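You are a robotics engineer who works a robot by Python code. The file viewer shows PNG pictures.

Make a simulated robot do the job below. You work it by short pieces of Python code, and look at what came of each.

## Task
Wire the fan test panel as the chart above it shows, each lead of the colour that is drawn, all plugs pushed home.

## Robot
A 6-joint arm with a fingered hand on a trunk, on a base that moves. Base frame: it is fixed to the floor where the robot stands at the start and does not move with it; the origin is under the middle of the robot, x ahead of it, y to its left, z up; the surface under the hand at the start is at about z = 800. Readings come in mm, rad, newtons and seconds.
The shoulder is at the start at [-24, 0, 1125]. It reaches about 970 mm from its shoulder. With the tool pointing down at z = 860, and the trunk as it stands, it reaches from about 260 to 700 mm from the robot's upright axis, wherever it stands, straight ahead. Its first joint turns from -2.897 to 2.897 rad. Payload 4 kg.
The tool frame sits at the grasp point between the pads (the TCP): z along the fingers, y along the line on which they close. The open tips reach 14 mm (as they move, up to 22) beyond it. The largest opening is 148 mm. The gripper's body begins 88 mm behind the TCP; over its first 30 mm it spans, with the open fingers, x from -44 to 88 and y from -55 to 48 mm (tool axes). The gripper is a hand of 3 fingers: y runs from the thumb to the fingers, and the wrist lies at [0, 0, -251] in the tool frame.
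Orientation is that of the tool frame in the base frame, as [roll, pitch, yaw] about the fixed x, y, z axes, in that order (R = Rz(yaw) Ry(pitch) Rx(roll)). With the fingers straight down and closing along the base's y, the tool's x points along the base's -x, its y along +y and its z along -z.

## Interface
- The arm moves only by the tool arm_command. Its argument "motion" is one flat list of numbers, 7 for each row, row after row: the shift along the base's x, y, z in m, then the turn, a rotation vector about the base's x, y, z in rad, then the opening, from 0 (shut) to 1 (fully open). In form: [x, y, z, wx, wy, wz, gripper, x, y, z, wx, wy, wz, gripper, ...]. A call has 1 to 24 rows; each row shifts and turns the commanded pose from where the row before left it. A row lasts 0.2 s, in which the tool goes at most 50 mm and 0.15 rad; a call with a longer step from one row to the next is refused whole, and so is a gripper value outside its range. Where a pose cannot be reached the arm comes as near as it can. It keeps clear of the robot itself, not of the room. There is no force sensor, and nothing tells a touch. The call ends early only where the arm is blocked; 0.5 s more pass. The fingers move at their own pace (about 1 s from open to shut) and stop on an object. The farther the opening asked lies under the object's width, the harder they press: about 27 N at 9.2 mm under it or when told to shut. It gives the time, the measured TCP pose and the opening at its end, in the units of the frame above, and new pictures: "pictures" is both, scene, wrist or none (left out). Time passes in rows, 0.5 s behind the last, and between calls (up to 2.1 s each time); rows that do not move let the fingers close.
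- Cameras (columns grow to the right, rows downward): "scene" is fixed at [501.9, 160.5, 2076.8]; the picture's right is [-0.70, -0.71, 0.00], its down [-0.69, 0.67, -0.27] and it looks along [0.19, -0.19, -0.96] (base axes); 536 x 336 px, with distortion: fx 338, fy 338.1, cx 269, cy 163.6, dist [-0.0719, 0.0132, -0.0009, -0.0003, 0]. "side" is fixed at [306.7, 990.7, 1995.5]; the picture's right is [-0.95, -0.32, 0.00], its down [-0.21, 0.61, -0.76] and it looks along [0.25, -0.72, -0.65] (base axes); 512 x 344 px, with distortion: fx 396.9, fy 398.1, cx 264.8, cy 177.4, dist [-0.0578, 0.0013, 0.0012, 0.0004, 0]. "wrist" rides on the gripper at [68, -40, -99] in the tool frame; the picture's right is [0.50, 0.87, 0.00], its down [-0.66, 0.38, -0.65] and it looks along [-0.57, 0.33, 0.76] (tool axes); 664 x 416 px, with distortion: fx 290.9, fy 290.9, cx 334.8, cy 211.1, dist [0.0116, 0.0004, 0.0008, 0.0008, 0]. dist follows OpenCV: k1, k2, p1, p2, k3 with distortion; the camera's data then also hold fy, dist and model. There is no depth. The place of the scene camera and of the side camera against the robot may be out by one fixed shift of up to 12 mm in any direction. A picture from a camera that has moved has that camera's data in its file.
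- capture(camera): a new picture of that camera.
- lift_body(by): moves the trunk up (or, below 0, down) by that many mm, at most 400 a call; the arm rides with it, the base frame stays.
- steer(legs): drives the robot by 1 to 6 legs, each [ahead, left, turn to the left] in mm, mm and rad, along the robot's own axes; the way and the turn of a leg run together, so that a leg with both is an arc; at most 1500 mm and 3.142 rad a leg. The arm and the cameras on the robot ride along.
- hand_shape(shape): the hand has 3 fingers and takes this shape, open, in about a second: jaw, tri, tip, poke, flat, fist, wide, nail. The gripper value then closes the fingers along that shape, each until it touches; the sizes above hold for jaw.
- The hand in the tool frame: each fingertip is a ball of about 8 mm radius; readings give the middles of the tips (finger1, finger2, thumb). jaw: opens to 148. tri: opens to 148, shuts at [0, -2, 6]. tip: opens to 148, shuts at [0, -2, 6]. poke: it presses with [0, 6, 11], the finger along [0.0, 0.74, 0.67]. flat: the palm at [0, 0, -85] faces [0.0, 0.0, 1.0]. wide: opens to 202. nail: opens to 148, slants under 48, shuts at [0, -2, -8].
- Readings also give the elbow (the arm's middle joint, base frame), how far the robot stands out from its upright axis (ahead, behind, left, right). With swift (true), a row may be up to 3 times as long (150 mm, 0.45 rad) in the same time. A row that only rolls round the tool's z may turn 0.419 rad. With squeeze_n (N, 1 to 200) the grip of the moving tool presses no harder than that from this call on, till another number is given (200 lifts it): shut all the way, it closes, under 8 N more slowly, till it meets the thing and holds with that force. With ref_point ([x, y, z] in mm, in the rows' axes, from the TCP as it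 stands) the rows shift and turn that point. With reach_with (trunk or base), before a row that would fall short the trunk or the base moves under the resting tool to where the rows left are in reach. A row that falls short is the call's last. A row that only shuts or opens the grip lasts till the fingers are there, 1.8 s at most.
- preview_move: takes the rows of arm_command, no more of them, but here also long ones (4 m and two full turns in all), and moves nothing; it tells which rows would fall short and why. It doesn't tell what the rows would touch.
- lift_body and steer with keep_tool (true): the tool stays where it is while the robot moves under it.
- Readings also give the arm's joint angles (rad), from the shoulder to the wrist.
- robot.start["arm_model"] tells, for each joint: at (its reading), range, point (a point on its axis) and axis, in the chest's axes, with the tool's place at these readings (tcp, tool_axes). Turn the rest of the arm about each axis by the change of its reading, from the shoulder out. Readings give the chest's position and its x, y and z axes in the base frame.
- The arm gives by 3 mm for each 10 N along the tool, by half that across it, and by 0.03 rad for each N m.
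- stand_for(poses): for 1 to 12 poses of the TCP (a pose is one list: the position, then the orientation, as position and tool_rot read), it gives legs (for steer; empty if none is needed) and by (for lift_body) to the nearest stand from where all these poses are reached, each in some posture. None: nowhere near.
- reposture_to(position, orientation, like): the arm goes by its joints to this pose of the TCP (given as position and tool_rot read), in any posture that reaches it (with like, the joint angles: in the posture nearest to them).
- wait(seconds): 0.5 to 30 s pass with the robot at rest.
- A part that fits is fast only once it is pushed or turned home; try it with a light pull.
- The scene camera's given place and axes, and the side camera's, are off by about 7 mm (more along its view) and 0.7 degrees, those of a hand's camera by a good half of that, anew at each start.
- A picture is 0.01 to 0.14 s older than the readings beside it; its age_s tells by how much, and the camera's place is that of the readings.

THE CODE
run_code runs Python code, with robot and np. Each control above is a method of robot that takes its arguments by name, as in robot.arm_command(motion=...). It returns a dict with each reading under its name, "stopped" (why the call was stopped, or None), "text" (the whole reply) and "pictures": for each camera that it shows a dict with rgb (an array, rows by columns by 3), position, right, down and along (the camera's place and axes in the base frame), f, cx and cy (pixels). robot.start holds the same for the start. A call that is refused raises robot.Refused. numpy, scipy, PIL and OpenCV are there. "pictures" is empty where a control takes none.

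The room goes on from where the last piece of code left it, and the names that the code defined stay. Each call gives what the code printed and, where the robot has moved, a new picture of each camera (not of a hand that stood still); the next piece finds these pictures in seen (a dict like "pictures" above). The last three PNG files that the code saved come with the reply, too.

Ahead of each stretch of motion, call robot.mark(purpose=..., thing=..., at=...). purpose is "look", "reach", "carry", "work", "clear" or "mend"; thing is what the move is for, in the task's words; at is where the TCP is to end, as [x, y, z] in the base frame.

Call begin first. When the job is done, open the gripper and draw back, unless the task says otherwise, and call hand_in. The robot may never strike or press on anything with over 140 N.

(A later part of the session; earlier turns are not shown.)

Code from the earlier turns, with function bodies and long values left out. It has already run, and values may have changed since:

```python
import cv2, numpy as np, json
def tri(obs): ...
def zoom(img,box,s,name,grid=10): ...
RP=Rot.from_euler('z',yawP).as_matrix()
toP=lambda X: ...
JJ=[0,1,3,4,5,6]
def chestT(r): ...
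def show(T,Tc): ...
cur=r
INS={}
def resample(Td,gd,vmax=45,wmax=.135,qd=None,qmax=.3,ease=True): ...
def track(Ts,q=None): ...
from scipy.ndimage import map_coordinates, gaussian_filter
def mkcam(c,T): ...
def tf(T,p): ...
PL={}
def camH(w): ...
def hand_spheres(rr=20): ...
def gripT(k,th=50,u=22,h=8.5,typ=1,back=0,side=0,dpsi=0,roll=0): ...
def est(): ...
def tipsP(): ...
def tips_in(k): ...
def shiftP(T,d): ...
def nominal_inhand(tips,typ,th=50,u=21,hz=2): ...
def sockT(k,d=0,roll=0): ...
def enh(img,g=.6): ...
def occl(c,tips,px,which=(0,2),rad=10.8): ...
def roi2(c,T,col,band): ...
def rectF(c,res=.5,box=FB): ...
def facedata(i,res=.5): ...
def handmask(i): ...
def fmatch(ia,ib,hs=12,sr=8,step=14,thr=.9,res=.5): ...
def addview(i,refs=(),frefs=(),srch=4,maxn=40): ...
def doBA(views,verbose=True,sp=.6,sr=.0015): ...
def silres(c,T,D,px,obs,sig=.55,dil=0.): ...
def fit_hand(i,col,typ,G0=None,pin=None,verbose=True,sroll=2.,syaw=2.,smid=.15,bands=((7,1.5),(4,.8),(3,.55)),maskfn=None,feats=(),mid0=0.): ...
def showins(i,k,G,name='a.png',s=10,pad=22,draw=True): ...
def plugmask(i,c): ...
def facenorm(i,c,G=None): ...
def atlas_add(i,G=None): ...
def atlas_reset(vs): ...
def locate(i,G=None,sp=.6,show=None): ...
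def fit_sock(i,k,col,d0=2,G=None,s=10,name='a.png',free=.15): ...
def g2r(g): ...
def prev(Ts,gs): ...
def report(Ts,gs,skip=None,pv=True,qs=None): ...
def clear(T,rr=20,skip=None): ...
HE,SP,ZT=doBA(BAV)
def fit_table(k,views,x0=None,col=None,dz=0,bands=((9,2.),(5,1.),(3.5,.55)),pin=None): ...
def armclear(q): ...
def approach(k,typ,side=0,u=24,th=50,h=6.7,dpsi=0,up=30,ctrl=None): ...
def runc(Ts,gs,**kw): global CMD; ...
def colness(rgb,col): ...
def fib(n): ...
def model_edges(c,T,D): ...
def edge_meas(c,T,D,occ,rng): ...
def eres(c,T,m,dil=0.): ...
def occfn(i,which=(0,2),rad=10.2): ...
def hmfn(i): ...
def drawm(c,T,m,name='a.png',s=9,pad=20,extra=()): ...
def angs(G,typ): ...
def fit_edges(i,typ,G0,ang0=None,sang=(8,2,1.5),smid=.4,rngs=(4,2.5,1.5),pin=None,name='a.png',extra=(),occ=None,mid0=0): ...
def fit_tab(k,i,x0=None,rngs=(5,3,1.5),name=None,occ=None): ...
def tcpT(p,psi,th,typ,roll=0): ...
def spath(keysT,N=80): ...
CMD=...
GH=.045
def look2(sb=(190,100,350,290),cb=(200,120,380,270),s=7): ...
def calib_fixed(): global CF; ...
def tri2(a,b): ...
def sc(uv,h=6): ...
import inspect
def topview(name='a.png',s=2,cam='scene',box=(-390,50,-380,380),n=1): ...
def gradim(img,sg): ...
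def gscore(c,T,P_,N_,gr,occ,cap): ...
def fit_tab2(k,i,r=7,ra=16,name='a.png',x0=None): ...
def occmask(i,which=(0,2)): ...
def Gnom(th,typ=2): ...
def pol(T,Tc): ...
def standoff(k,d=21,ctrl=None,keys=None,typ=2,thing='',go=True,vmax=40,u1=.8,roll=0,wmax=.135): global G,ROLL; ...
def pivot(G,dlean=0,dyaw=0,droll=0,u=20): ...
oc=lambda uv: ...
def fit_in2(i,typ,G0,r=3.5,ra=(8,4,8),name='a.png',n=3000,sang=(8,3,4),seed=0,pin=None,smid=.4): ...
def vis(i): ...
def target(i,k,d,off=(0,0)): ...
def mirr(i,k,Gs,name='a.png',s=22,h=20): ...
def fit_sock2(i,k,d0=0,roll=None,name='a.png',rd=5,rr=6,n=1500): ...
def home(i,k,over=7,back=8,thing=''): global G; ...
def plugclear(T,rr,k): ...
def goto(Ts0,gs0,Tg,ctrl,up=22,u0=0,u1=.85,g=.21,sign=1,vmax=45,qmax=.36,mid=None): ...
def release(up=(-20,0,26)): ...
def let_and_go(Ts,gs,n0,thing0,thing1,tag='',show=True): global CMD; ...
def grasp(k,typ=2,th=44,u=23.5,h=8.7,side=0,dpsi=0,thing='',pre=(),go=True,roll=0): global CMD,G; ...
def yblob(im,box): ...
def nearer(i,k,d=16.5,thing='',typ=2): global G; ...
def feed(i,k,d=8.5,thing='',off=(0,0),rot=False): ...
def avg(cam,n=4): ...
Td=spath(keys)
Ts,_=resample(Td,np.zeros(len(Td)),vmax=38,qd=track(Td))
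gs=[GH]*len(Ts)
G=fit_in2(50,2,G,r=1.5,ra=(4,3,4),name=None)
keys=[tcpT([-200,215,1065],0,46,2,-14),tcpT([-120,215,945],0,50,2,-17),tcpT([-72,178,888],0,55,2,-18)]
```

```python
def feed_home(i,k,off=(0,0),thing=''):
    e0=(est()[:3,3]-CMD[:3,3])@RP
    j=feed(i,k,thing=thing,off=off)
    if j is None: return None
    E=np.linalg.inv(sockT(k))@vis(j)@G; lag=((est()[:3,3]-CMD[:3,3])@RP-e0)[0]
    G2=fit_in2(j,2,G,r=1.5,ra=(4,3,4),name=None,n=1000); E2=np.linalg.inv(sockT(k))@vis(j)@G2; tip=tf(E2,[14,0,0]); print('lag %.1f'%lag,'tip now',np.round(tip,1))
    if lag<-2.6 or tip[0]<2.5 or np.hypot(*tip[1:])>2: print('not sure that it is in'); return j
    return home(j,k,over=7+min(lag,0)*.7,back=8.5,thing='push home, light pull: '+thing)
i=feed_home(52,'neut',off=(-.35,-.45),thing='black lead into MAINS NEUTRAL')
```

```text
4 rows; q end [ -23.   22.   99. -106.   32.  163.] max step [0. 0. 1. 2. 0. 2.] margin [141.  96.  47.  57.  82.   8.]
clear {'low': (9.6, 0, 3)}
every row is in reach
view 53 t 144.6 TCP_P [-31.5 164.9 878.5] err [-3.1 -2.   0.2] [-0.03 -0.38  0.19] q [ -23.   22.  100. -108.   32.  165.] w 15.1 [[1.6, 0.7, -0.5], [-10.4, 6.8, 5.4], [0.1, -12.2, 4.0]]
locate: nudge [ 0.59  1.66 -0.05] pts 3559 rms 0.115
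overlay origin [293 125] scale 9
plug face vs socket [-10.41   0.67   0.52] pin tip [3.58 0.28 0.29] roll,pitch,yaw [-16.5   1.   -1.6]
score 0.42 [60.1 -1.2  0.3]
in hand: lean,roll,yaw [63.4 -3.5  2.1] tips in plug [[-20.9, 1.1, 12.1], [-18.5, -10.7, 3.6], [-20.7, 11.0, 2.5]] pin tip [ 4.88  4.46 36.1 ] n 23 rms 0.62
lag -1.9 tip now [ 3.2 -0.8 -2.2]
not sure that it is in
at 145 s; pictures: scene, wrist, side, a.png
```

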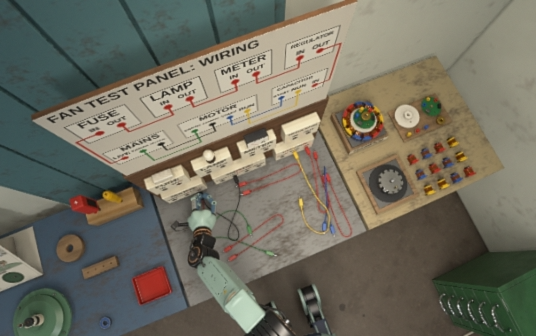

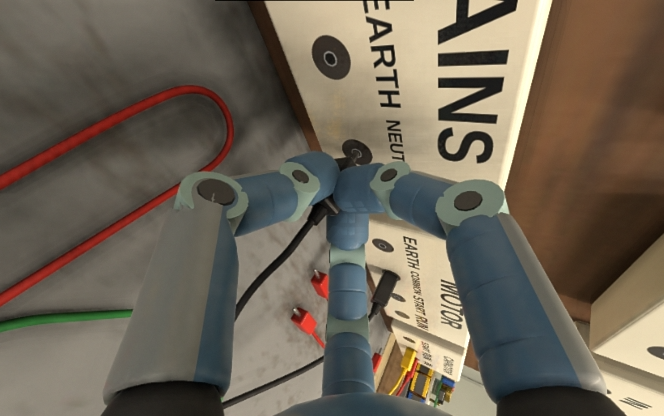

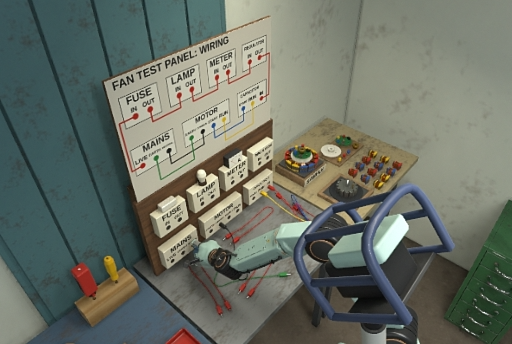

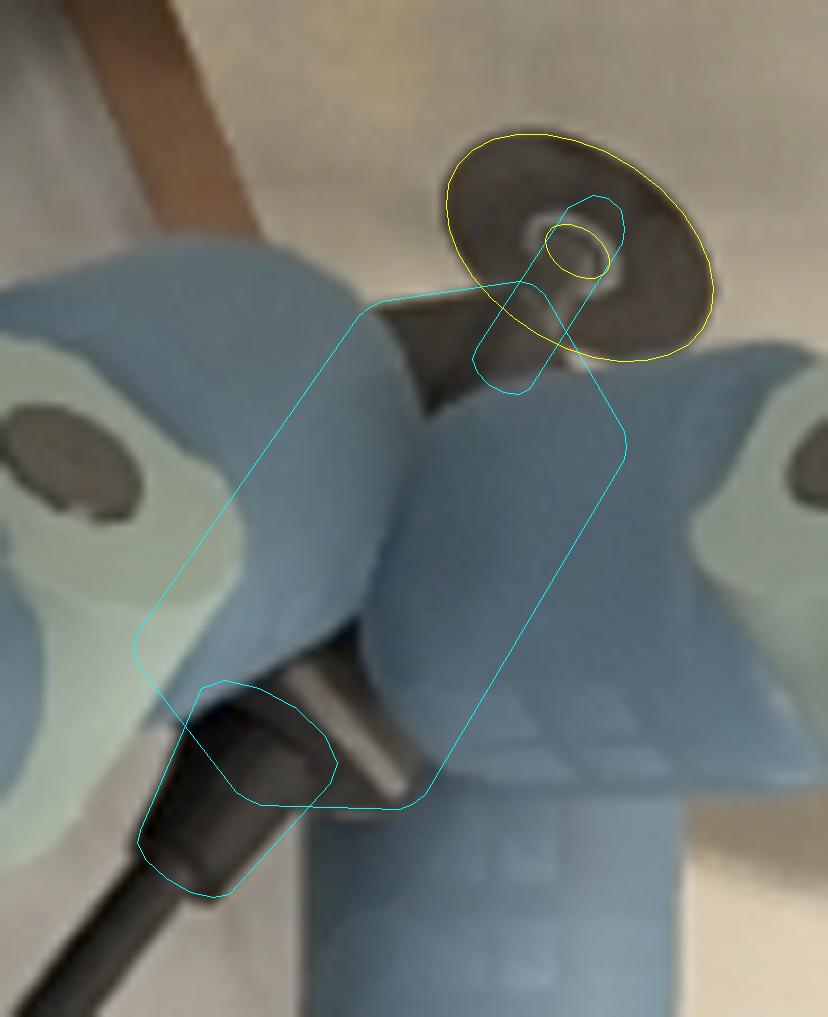

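```python
i=home(53,'neut',over=6,back=8.5,thing='push the black plug home in MAINS NEUTRAL, light pull')
```

```text
7 rows; q end [ -22.   23.   97. -105.   32.  161.] max step [0. 1. 2. 3. 1. 3.] margin [142.  94.  50.  58.  83.  10.]
clear {'low': (-6.8, 0, 2), 'board': (29.2, 0, 2)}
every row is in reach
view 54 t 146.5 TCP_P [-21.4 166.2 879.5] err [-0.9 -0.8  1.2] [ 0.07 -0.64  0.1 ] q [ -22.   23.   98. -107.   32.  163.] w 15.7 [[1.0, 0.8, -2.1], [-10.4, 8.0, 3.5], [0.1, -12.2, 4.0]]
locate: nudge [ 0.43  1.23 -0.09] pts 3525 rms 0.123
by the hand [-0.4  1.5  1.6]
plug in neut gap -3.37 off 0.12 -0.02 roll -7.5 pitch 0.2 yaw 1.2 n 14 rms 0.89
overlay origin [290 122] scale 9
at 147 s; pictures: scene, wrist, side, a.png
```

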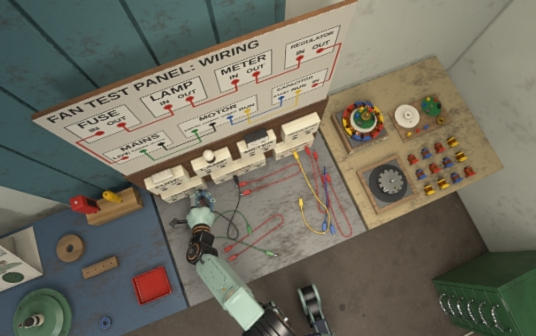

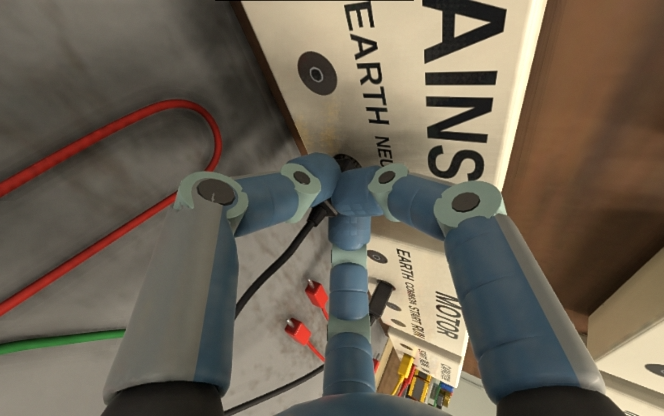

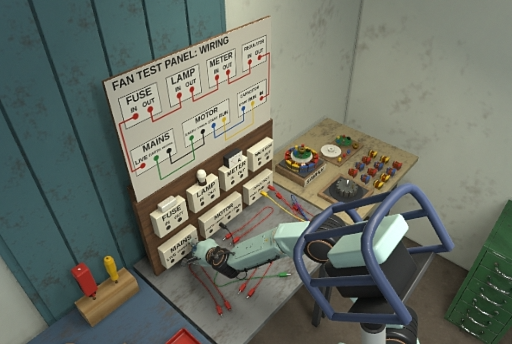

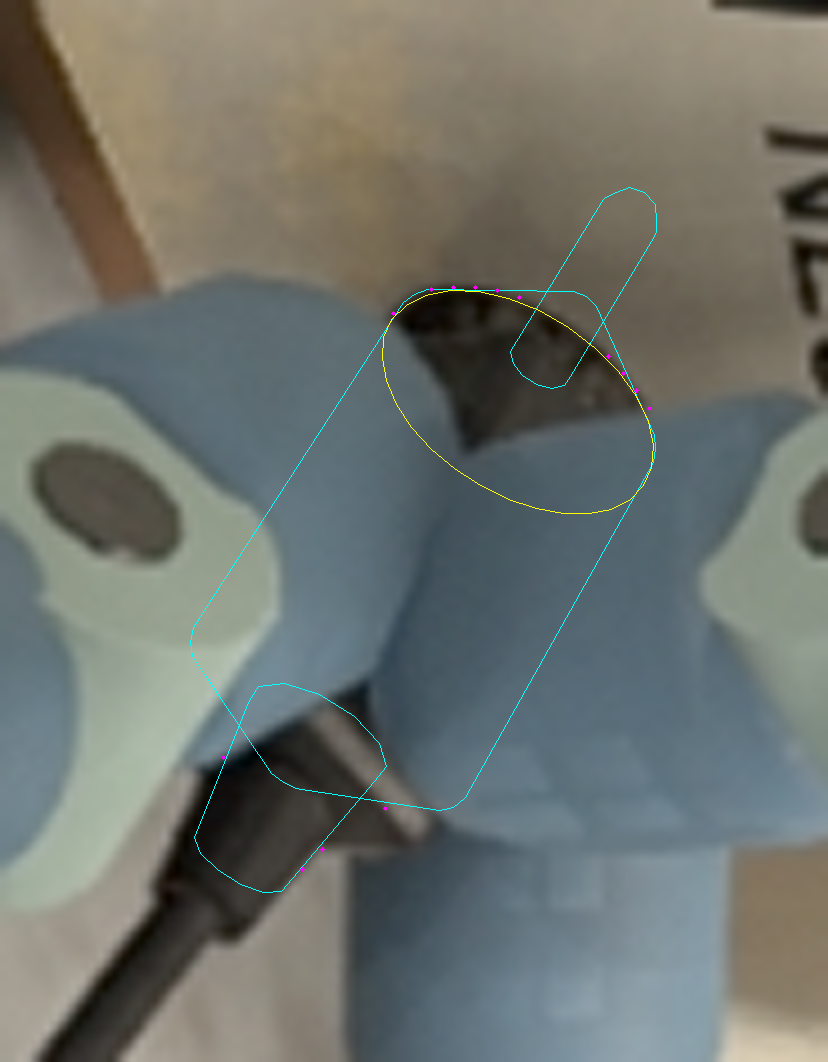

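```python
src=inspect.getsource(fit_sock2).replace("rd=5,rr=6,n=1500)","rd=5,rr=6,n=1500,xmax=None)").replace("c=WP[i]['fit'];","xmax=(-6 if k in('mC','neut') else .5) if xmax is None else xmax; c=WP[i]['fit'];").replace("P_[:,0]<.5","P_[:,0]<xmax").replace("m['P'][:,0]<.5","m['P'][:,0]<xmax")
exec(src)
fit_sock2(54,'neut',d0=1); fit_sock2(37,'mC',d0=1,roll=25,name='b.png')
```

```text
plug in neut gap -0.03 off 0.03 -0.03 roll -29.7 pitch 0.1 yaw 0.2 n 11 rms 0.61
overlay origin [286 127] scale 9
plug in mC gap -21.43 off -0.00 0.02 roll 27.0 pitch -0.1 yaw -0.4 n 13 rms 0.88
overlay origin [295  84] scale 9
at 147 s; pictures: a.png, b.png
```

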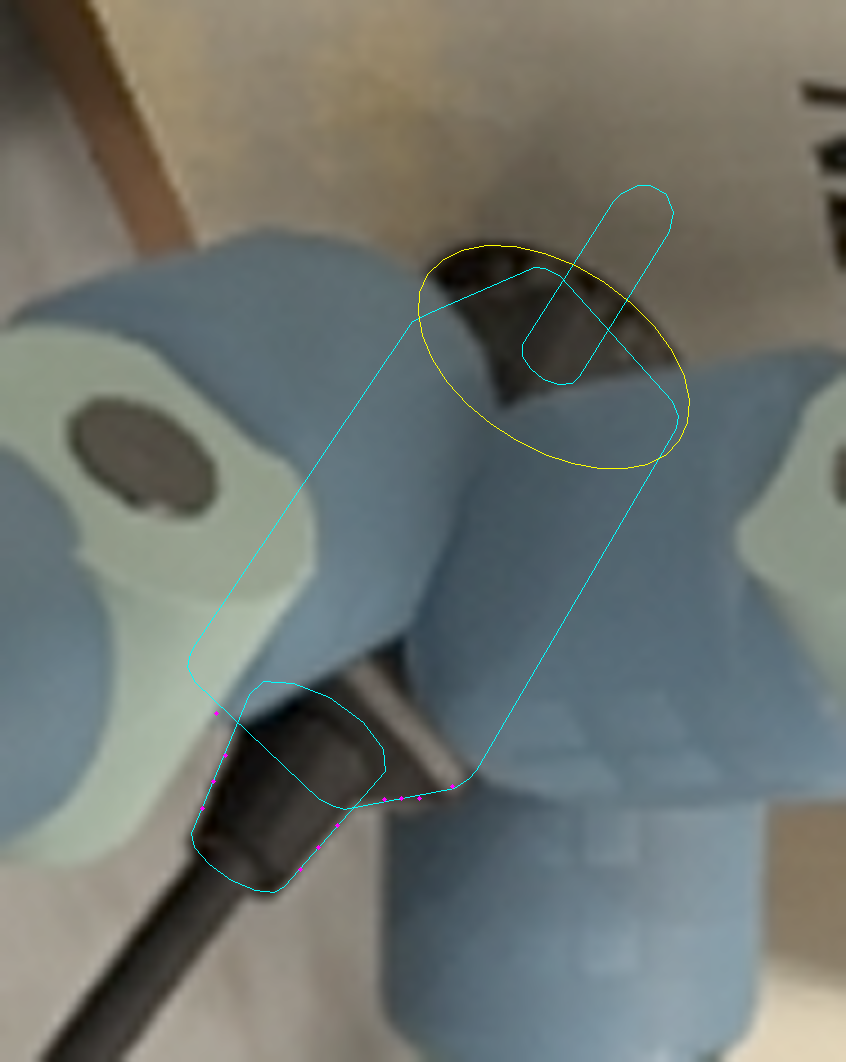

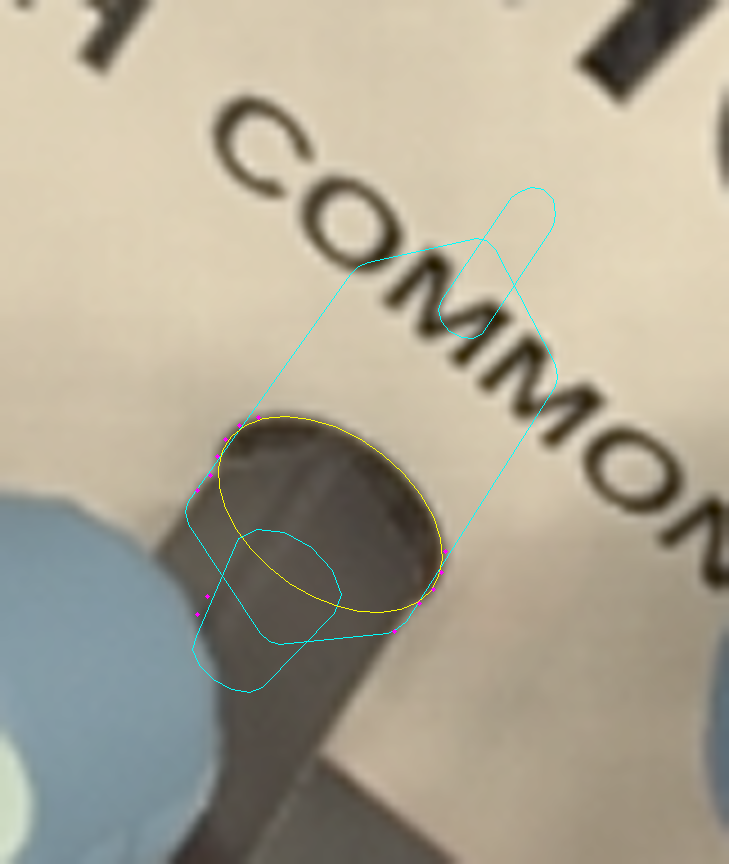

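```python
INS['neut']='K'
locate(50)
PL['R5a']=np.array([-243,268,160.]); 
for k in ('R5a','R5b','R4a','R4b'): fit_tab2(k,50,r=7,ra=12,name=None)
PL['Ba']=np.array([-305,-207,150.]); PL['Bb']=np.array([-328,-235,178.]); PL['Ga']=np.array([-212,49,180.]); PL['Ya']=np.array([-163,-173,-14.])
Tc=chestT(cur)
def mc(T,rr=22):
    c=clear(T,rr); c.pop('table'); k=min(c,key=lambda k:c[k][0]); return k,c[k]
for k in ('R5a','R5b','Ba','Bb','Gb','R4a','R4b','R3b'):
    for th in (36,43):
        print(k,th,[ (dp,pol(gripT(k,th=th,typ=2,dpsi=dp),Tc),mc(gripT(k,th=th,typ=2,dpsi=dp))) for dp in ((0,-15) if PL[k][2]>0 else (0,15))])
for sd in (0,3,5):
    print(sd,[(dp,plugclear(gripT('R3b',th=44,u=23.5,h=7,typ=2,dpsi=dp,side=sd),23,'R3a')) for dp in (0,-6,-12)])
```

```text
few face points
score 0.31 [-245.4  266.1  156. ]
R5a [-245.7  265.6  155. ] n 41 rms 0.77
score 0.58 [-256.   234.2  158.2]
R5b [-255.4  233.4  160.1] n 58 rms 0.91
score 0.63 [-235.   159.8  100.6]
R4a [-235.3  157.7  102.9] n 58 rms 0.85
score 0.62 [-271.   150.7  105.6]
R4b [-270.5  150.2  100.4] n 55 rms 0.80
R5a 36 [(0, '95/20/-81', ('up', (37.1, 33))), (-15, '85/26/-72', ('up', (57.0, 33)))]
R5a 43 [(0, '102/24/-81', ('up', (14.3, 33))), (-15, '91/30/-74', ('up', (37.7, 33)))]
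R5b 36 [(0, '96/17/-87', ('up', (41.2, 33))), (-15, '88/23/-78', ('up', (58.2, 33)))]
R5b 43 [(0, '104/20/-87', ('up', (17.5, 33))), (-15, '94/27/-80', ('up', (37.6, 33)))]
Ba 36 [(0, '101/6/-122', ('right', (87.8, 34))), (-15, '100/13/-112', ('right', (72.0, 33)))]
Ba 43 [(0, '110/6/-122', ('right', (70.0, 33))), (-15, '109/14/-112', ('right', (46.2, 33)))]
Bb 36 [(0, '94/-9/-143', ('right', (71.9, 34))), (-15, '98/-2/-134', ('right', (68.7, 34)))]
Bb 43 [(0, 'X157/-28/-167', ('right', (70.9, 34))), (-15, '107/-3/-133', ('right', (63.9, 34)))]
Gb 36 [(0, '84/-21/-144', ('up', (135.1, 33))), (15, '78/-28/-151', ('up', (164.2, 33)))]
Gb 43 [(0, '91/-23/-142', ('up', (117.1, 33))), (15, '85/-31/-149', ('up', (151.4, 33)))]
R4a 36 [(0, '66/39/-66', ('mC', (138.3, 19))), (-15, '57/46/-60', ('neut', (151.7, 14)))]
R4a 43 [(0, '71/45/-71', ('mC', (132.0, 19))), (-15, '61/53/-68', ('mC', (152.2, 19)))]
R4b 36 [(0, '63/41/-69', ('mC', (174.2, 19))), (-15, '54/48/-63', ('mC', (186.6, 14)))]
R4b 43 [(0, '68/47/-75', ('mC', (169.7, 19))), (-15, '58/56/-71', ('mC', (186.5, 14)))]
R3b 36 [(0, '83/39/-51', ('up', (8.7, 33))), (-15, '69/43/-45', ('mC', (7.4, 3)))]
R3b 43 [(0, '86/45/-54', ('up', (9.7, 33))), (-15, '71/51/-51', ('mC', (9.5, 3)))]
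0 [(0, (-2.4, 11)), (-6, (-0.9, 11)), (-12, (1.4, 11))]
3 [(0, (0.4, 11)), (-6, (1.8, 11)), (-12, (4.0, 11))]
5 [(0, (1.7, 12)), (-6, (3.7, 11)), (-12, (5.8, 11))]
at 147 s; pictures: none, as the robot has not moved
```

```python
Ts0,gs0=release()
Tg=gripT('Gb',th=43,u=23.5,h=16,typ=1); print(show(Tg,chestT(cur)))
Ts,gs=goto(Ts0,gs0,Tg,[[-110,150,960],[-290,25,930]])
print(np.round(np.degrees(track(Ts)[::3,JJ])))
r=let_and_go(Ts,gs,3,'black plug in MAINS NEUTRAL','green lead, plug for MAINS EARTH','over Gb')
if r:
    j,i=r; locate(j); fit_sock2(j,'neut',name='b.png',rd=2); fit_tab2('Gb',i,r=6,ra=12); print(tips_in('Gb'))
```

```text
ok [-13  26  89 -23  92 -23] | ok [-13  26  89 157 -92 157]
[[ -22.   23.   97. -105.   32.  161.]
 [ -25.   17.  102.  -99.   36.  152.]
 [ -29.   13.  104.  -86.   46.  122.]
 [ -30.   11.  103.  -74.   55.   94.]
 [ -31.   11.  100.  -62.   64.   67.]
 [ -29.   12.   96.  -51.   73.   41.]
 [ -25.   14.   92.  -41.   81.   17.]
 [ -20.   17.   88.  -31.   88.   -6.]
 [ -14.   22.   87.  -23.   94.  -24.]
 [ -13.   26.   89.  -23.   92.  -23.]]
after letting go {'table': (9.6, 0, 25), 'low': (22.7, 0, 0), 'neut': (17.8, 10, 0)}
28 rows; q end [-13.  26.  89. -23.  92. -23.] max step [ 2.  4.  2.  4.  3. 10.] margin [133.  92.  43.  58.  21.  10.]
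clear {'table': (10.7, 0, 27), 'low': (1.5, 0, 0), 'board': (37.5, 0, 0), 'neut': (-5.8, 10, 0)}
every row is in reach
view 55 t 148.0 TCP_P [-48.1 173.9 903.5] err [-1.6 -1.1 -0.5] [ 0.03 -0.5   0.14] q [ -25.   18.  102. -104.   34.  161.] w 29.8 [[19.3, 10.9, 6.9], [-20.2, 12.1, 6.9], [-0.2, -23.0, 6.3]]
view 56 t 154.0 TCP_P [-300.8   16.6  830.4] err [-2.1 -0.1  1.6] [ 0.49 -0.01 -0.33] q [-13.  26.  89. -23.  92. -23.] w 30.7 [[19.5, 12.1, 4.6], [-20.2, 12.1, 6.9], [-0.2, -23.0, 6.3]]
locate: nudge [ 0.22  1.45 -0.35] pts 4497 rms 0.115
plug in neut gap -0.07 off 0.18 -0.11 roll -19.4 pitch 0.2 yaw 0.4 n 22 rms 0.66
overlay origin [281 104] scale 9
score 0.49 [-3.144e+02 -1.000e-01 -1.358e+02]
Gb [-313.9   -0.  -132.5] n 50 rms 0.56
overlay origin [289 108] scale 7
[[-28.1 -20.7  18.6]
 [-24.1  18.8  16.7]
 [  0.   -2.6  41.1]]
at 154 s; pictures: scene, wrist, side, b.png, a.png
```

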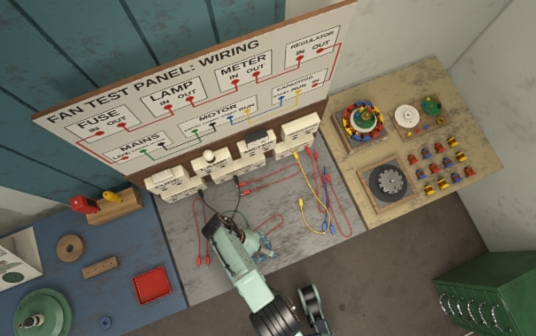

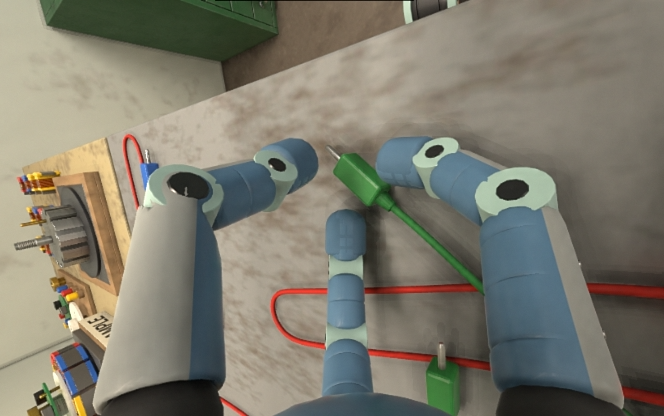

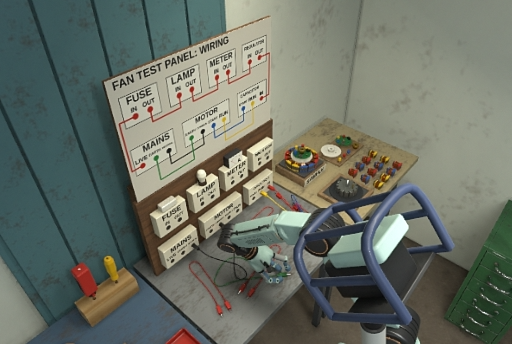

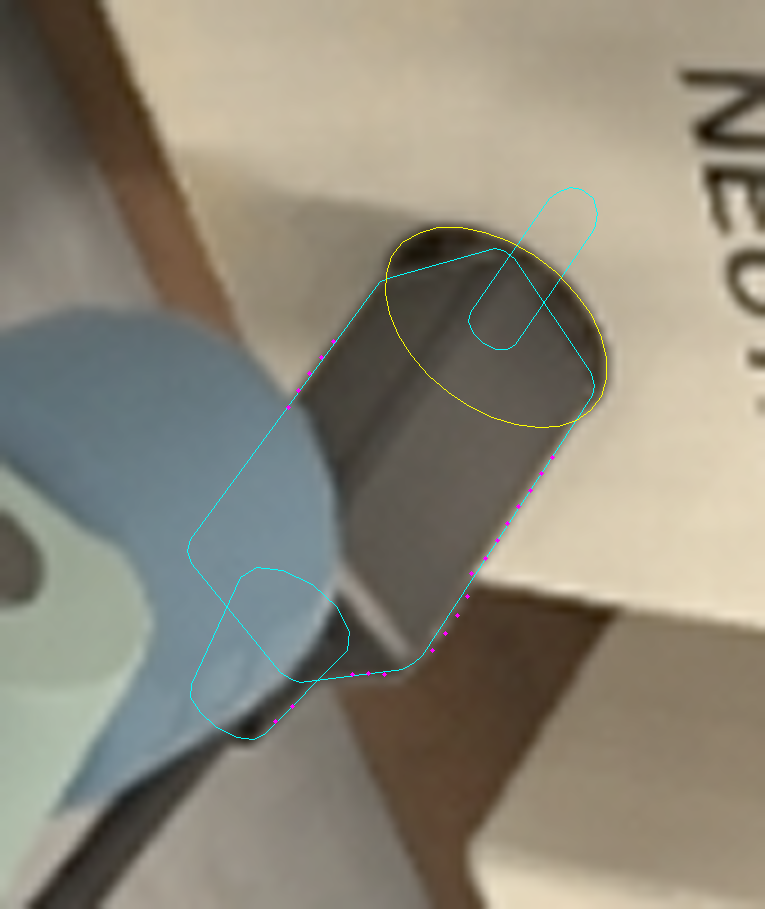

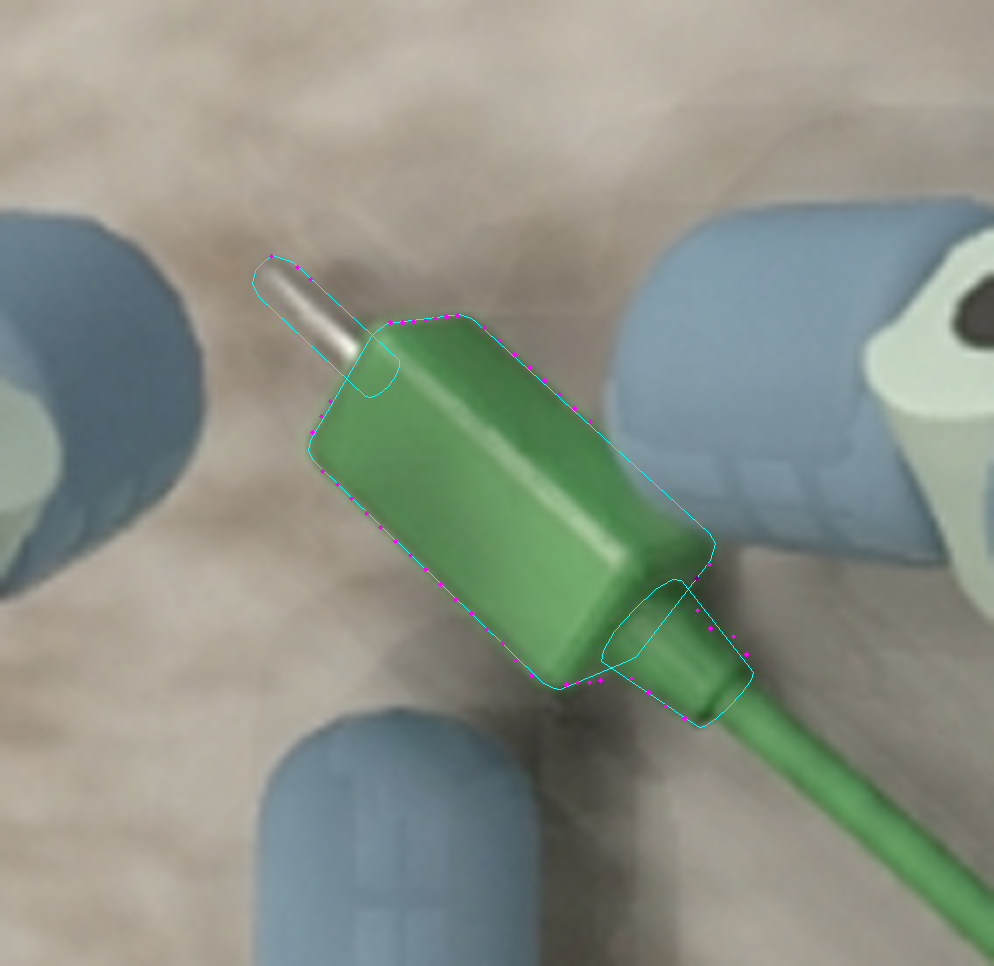

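```python
i=grasp('Gb',typ=1,th=43,u=23.5,thing='green lead, plug for MAINS EARTH')
```

```text
5 rows; q end [-14.  27.  91. -25.  89. -23.] max step [1. 0. 2. 3. 2. 1.] margin [150.  91.  56. 139.  26. 148.]
clear {'table': (-1.1, 0, 2)}
every row is in reach
view 57 t 155.4 TCP_P [-299.1   12.7  815.6] err [-0.4 -1.8  0.6] [0.41 0.4  0.04] q [-14.  27.  91. -25.  89. -24.] w 20.3 [[11.6, 3.1, 3.0], [-10.9, 1.8, 2.9], [-0.5, -8.4, -0.1]]
[[-19.6  -9.3  11. ]
 [-18.8  13.2  11.9]
 [-13.4   2.9  21.1]]
score 0.41 [52.4  1.1  0.7]
in hand: lean,roll,yaw [51.4 -1.3  0.6] tips in plug [[-19.8, -11.7, 2.7], [-19.4, 10.8, 3.3], [-15.2, 0.7, 13.4]] pin tip [  0.17 -16.13  31.11] n 29 rms 0.54
overlay origin [294 121] scale 9
at 155 s; pictures: scene, wrist, side, a.png
```

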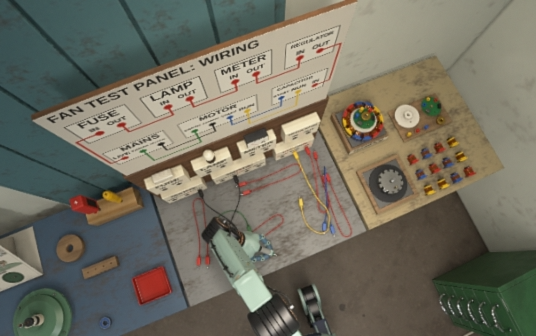

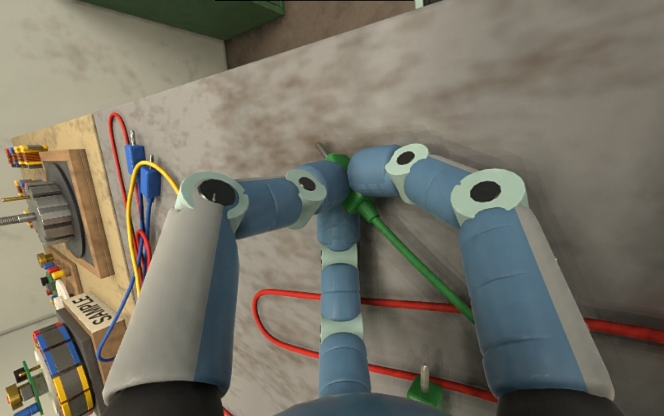

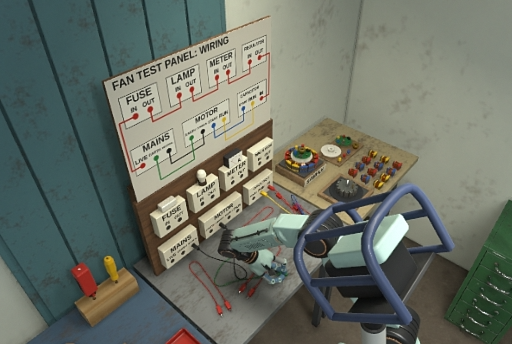

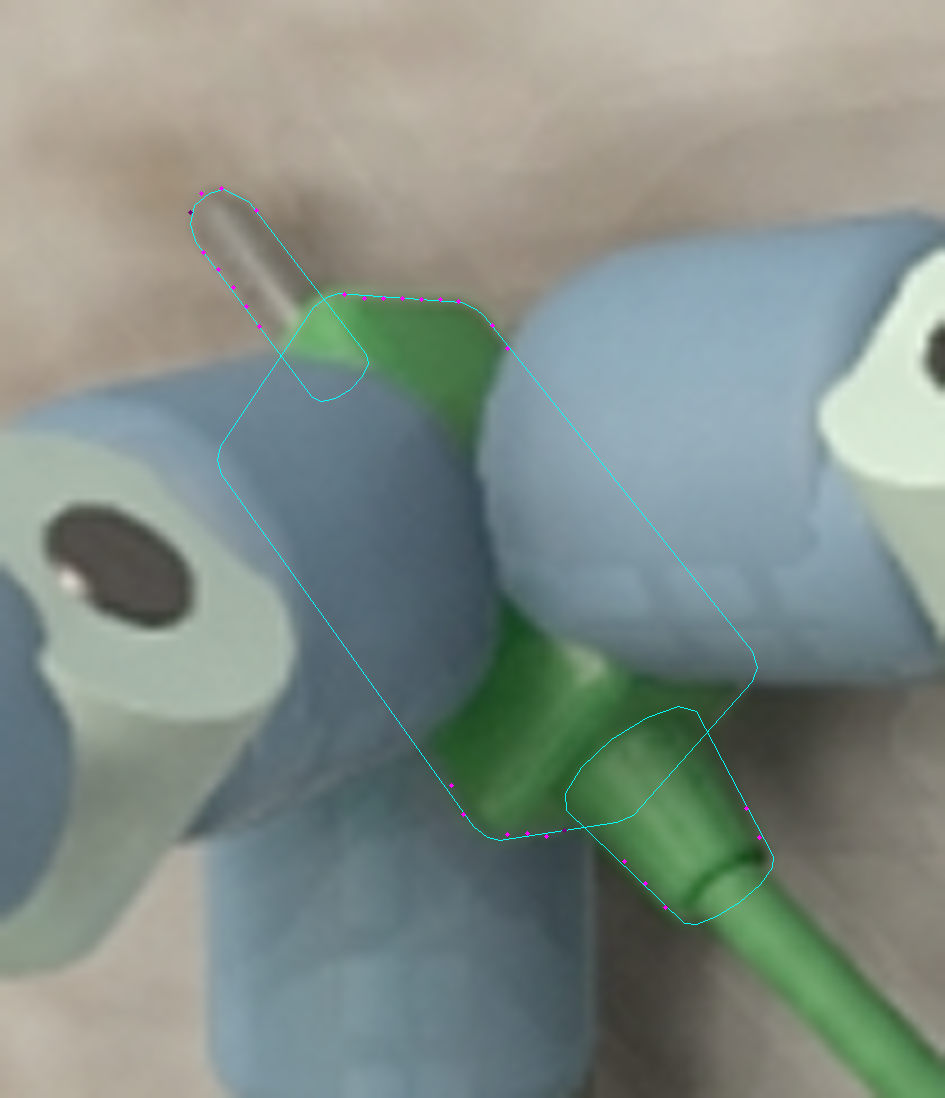

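```python
keys=[CMD,shiftP(CMD,[-5,-10,30]),tcpT([-325,-80,940],-110,44,1),tcpT([-285,-45,1130],-70,50,1),tcpT([-188,15,1298],-35,66,1)]
Td=spath(keys); Ts,_=resample(Td,np.zeros(len(Td)),vmax=36,qd=track(Td)); gs=[GH]*len(Ts)
print(np.round(np.degrees(track(Ts)[::3,JJ])))
if report(Ts,gs):
    robot.mark(purpose='carry',thing='green lead: draw it out from under the black one',at=Ts[-1][:3,3].tolist())
    i=runc(Ts,gs,tag='green high'); zoom(robot.capture(camera='side')['pictures']['side']['rgb'],(170,130,320,320),6,'a.png'); topview('b.png')
```

```text
[[ -13.   24.   91.  -25.   91.  -25.]
 [  -9.   11.  101.  -35.   87.  -40.]
 [ -13.   -2.  104.  -45.   86.  -59.]
 [ -21.  -10.   98.  -53.   88.  -78.]
 [ -27.  -13.   91.  -61.   84.  -94.]
 [ -29.  -12.   81.  -66.   73. -110.]]
17 rows; q end [ -29.  -11.   79.  -66.   70. -112.] max step [2. 5. 4. 4. 4. 7.] margin [135.  71.  42.  98.  24.  60.]
clear {'table': (19.3, 0, 0)}
every row is in reach
view 58 t 159.5 TCP_P [-187.4   13.5 1298. ] err [ 0.6 -1.5  0. ] [-0.19  0.38 -0.14] q [ -29.  -11.   79.  -65.   70. -113.] w 17.8 [[10.2, 4.5, 2.1], [-11.6, 3.0, 2.8], [0.4, -6.4, 1.0]]
at 160 s; pictures: scene, wrist, side, a.png, b.png
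```

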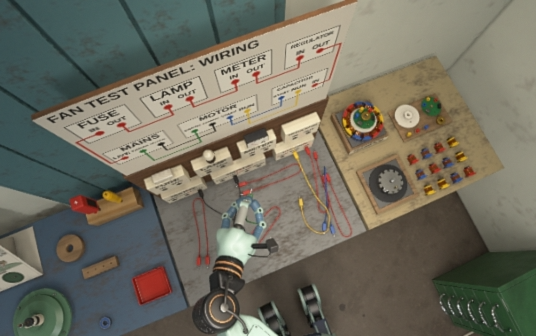

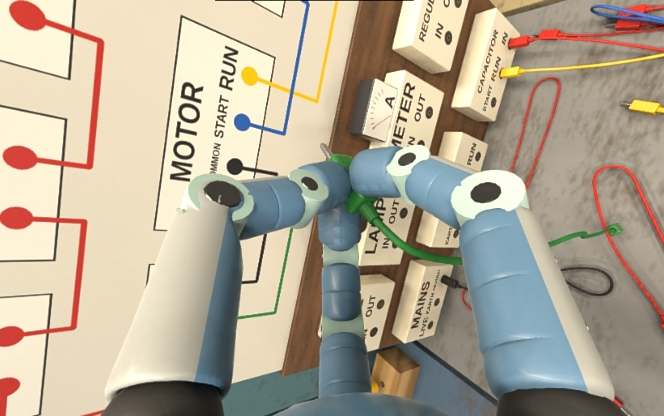

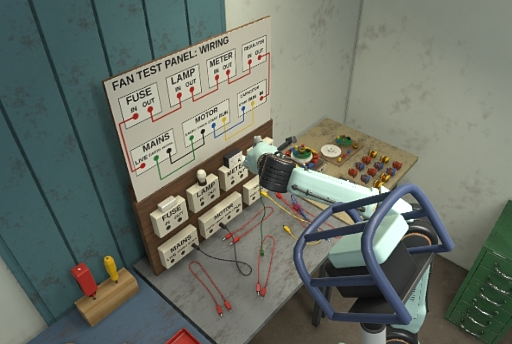

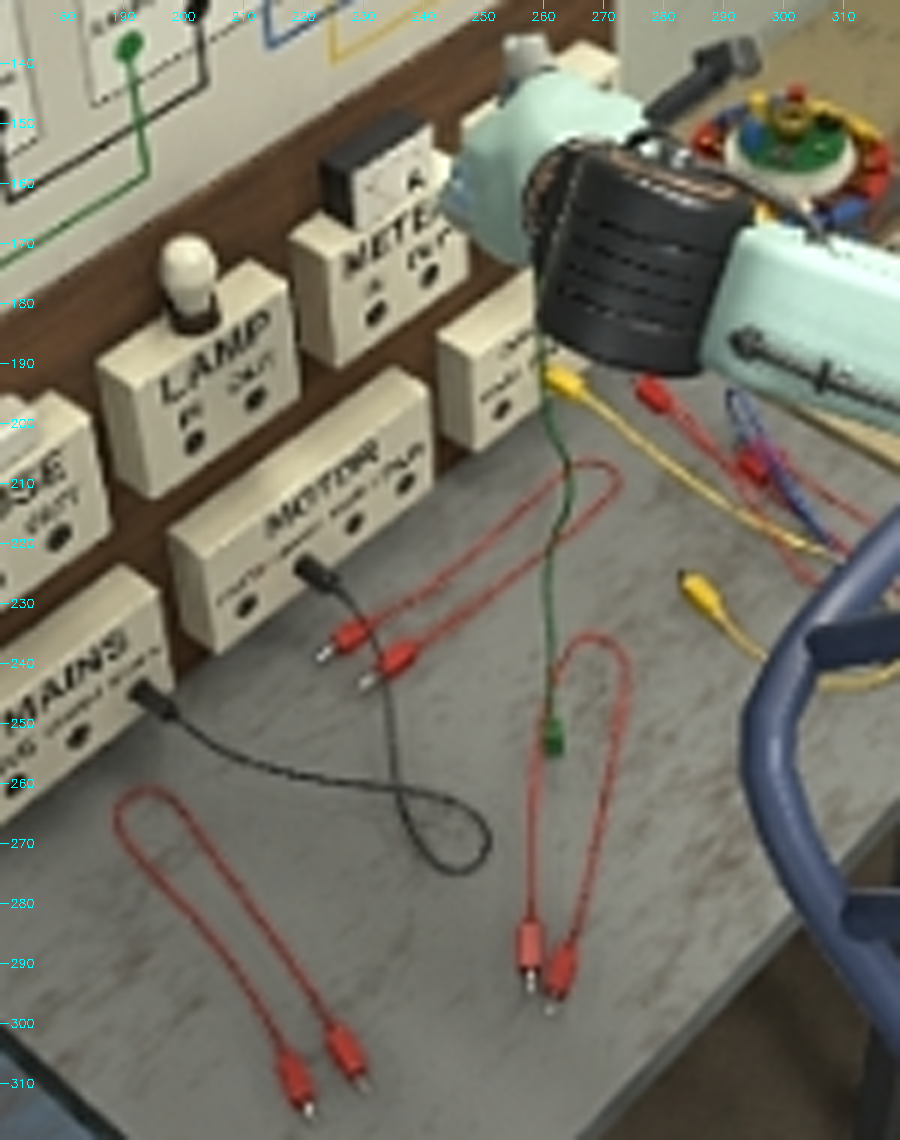

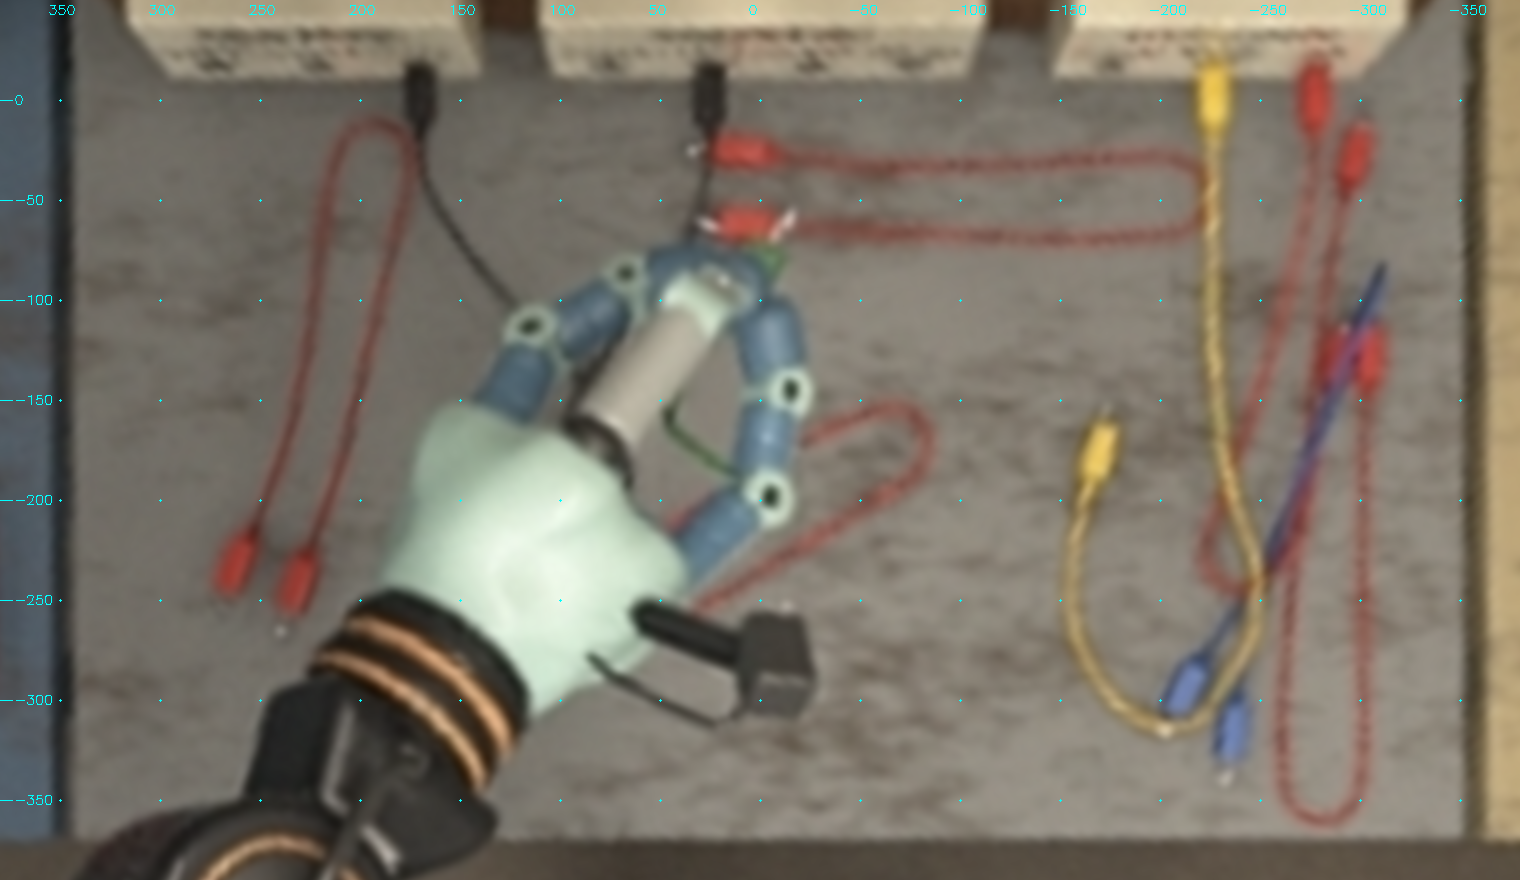

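```python
def gblob(im,box):
    x0,y0,x1,y1=box; a=im[y0:y1,x0:x1].astype(float); y=a[...,1]-np.maximum(a[...,0],a[...,2]); y=gaussian_filter(y,1.8); v,u=np.unravel_index(y.argmax(),y.shape); return np.array([u+x0,v+y0]),y.max()
for n in range(4):
    a=robot.capture(camera='side'); w=robot.capture(camera='wrist')['pictures']['wrist']
    ua,sa=gblob(a['pictures']['side']['rgb'],(240,235,290,280)); ub,sb=gblob(w['rgb'],(585,150,664,300))
    X,r=tri([(CF['side'],ua.astype(float)),(mkcam(w,est()@HE),ub.astype(float))]); print(ua,ub,np.round(toP(X)),np.round(r,1).tolist())
G=fit_in2(58,1,G,r=2.5,ra=(8,3,5),name='a.png')
```

```text
[263 252] [614 230] [-200.    4.  840.] [[-0.7, -0.2], [2.6, -0.5]]
[263 252] [614 230] [-200.    4.  840.] [[-0.7, -0.2], [2.6, -0.5]]
[263 252] [614 230] [-200.    4.  840.] [[-0.7, -0.2], [2.6, -0.5]]
[263 252] [614 230] [-200.    4.  840.] [[-0.7, -0.2], [2.6, -0.5]]
score 0.48 [53.4 -1.5  1.7]
in hand: lean,roll,yaw [54.6  0.6  1.2] tips in plug [[-21.4, -10.7, 2.9], [-20.4, 11.1, 4.0], [-16.2, -0.9, 12.6]] pin tip [  0.29 -13.64  32.9 ] n 29 rms 0.75
overlay origin [299 121] scale 9
at 160 s; pictures: a.png
```

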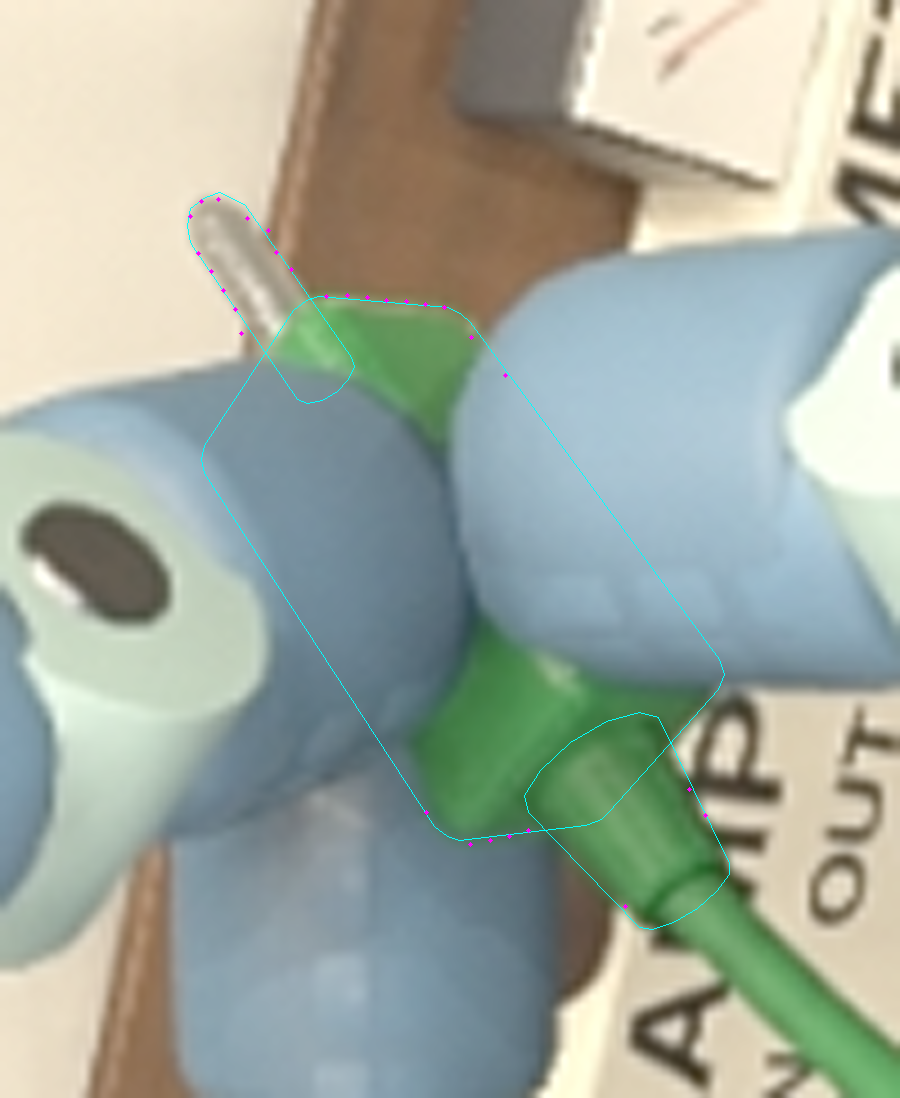

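```python
keys=[CMD,tcpT([-166,-20,1316],-35,66,1),tcpT([-120,-40,1322],-36,66,1),tcpT([-78,-55,1312],-37,66,1),tcpT([-76,-55,1290],-37,66,1)]
Td=spath(keys); Ts,_=resample(Td,np.zeros(len(Td)),vmax=15); 
T2,_=resample(spath([keys[-1],tcpT([-95,-42,1262],-37,65,1),tcpT([-150,0,1195],-35,62,1)]),np.zeros(80),vmax=30)
Ts+=T2; gs=[GH]*len(Ts)
if report(Ts,gs):
    robot.mark(purpose='carry',thing='green lead: lay its free end in the middle of the table',at=Ts[-1][:3,3].tolist())
    i=runc(Ts,gs,tag='Ga laid'); zoom(robot.capture(camera='side')['pictures']['side']['rgb'],(190,170,320,310),7,'a.png')
for roll in (0,-10,-18):
    Th=sockT('earth',0,roll)@np.linalg.inv(pivot(G,3)); print(roll,clear(Th,14)['neut'],clear(Th,22)['neut'],pol(Th,chestT(cur)))
```

```text
18 rows; q end [ -20.   -9.   90.  -63.   58. -105.] max step [3. 3. 7. 2. 2. 4.] margin [137.  73.  51.  99.  46.  43.]
clear {}
every row is in reach
view 59 t 163.7 TCP_P [-150.4   -2.  1194.8] err [-0.4 -2.  -0.2] [-0.26  0.16 -0.08] q [ -20.   -9.   90.  -63.   58. -105.] w 17.1 [[11.5, 4.0, 3.2], [-11.6, 3.0, 2.8], [0.2, -6.7, 2.0]]
0 (4.9, 3) (0.5, 2) 21/-113/-58
-10 (5.8, 2) (0.7, 2) 28/-104/-74
-18 (6.9, 2) (1.7, 2) 34/-100/-84
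at 165 s; pictures: scene, wrist, side, a.png
```

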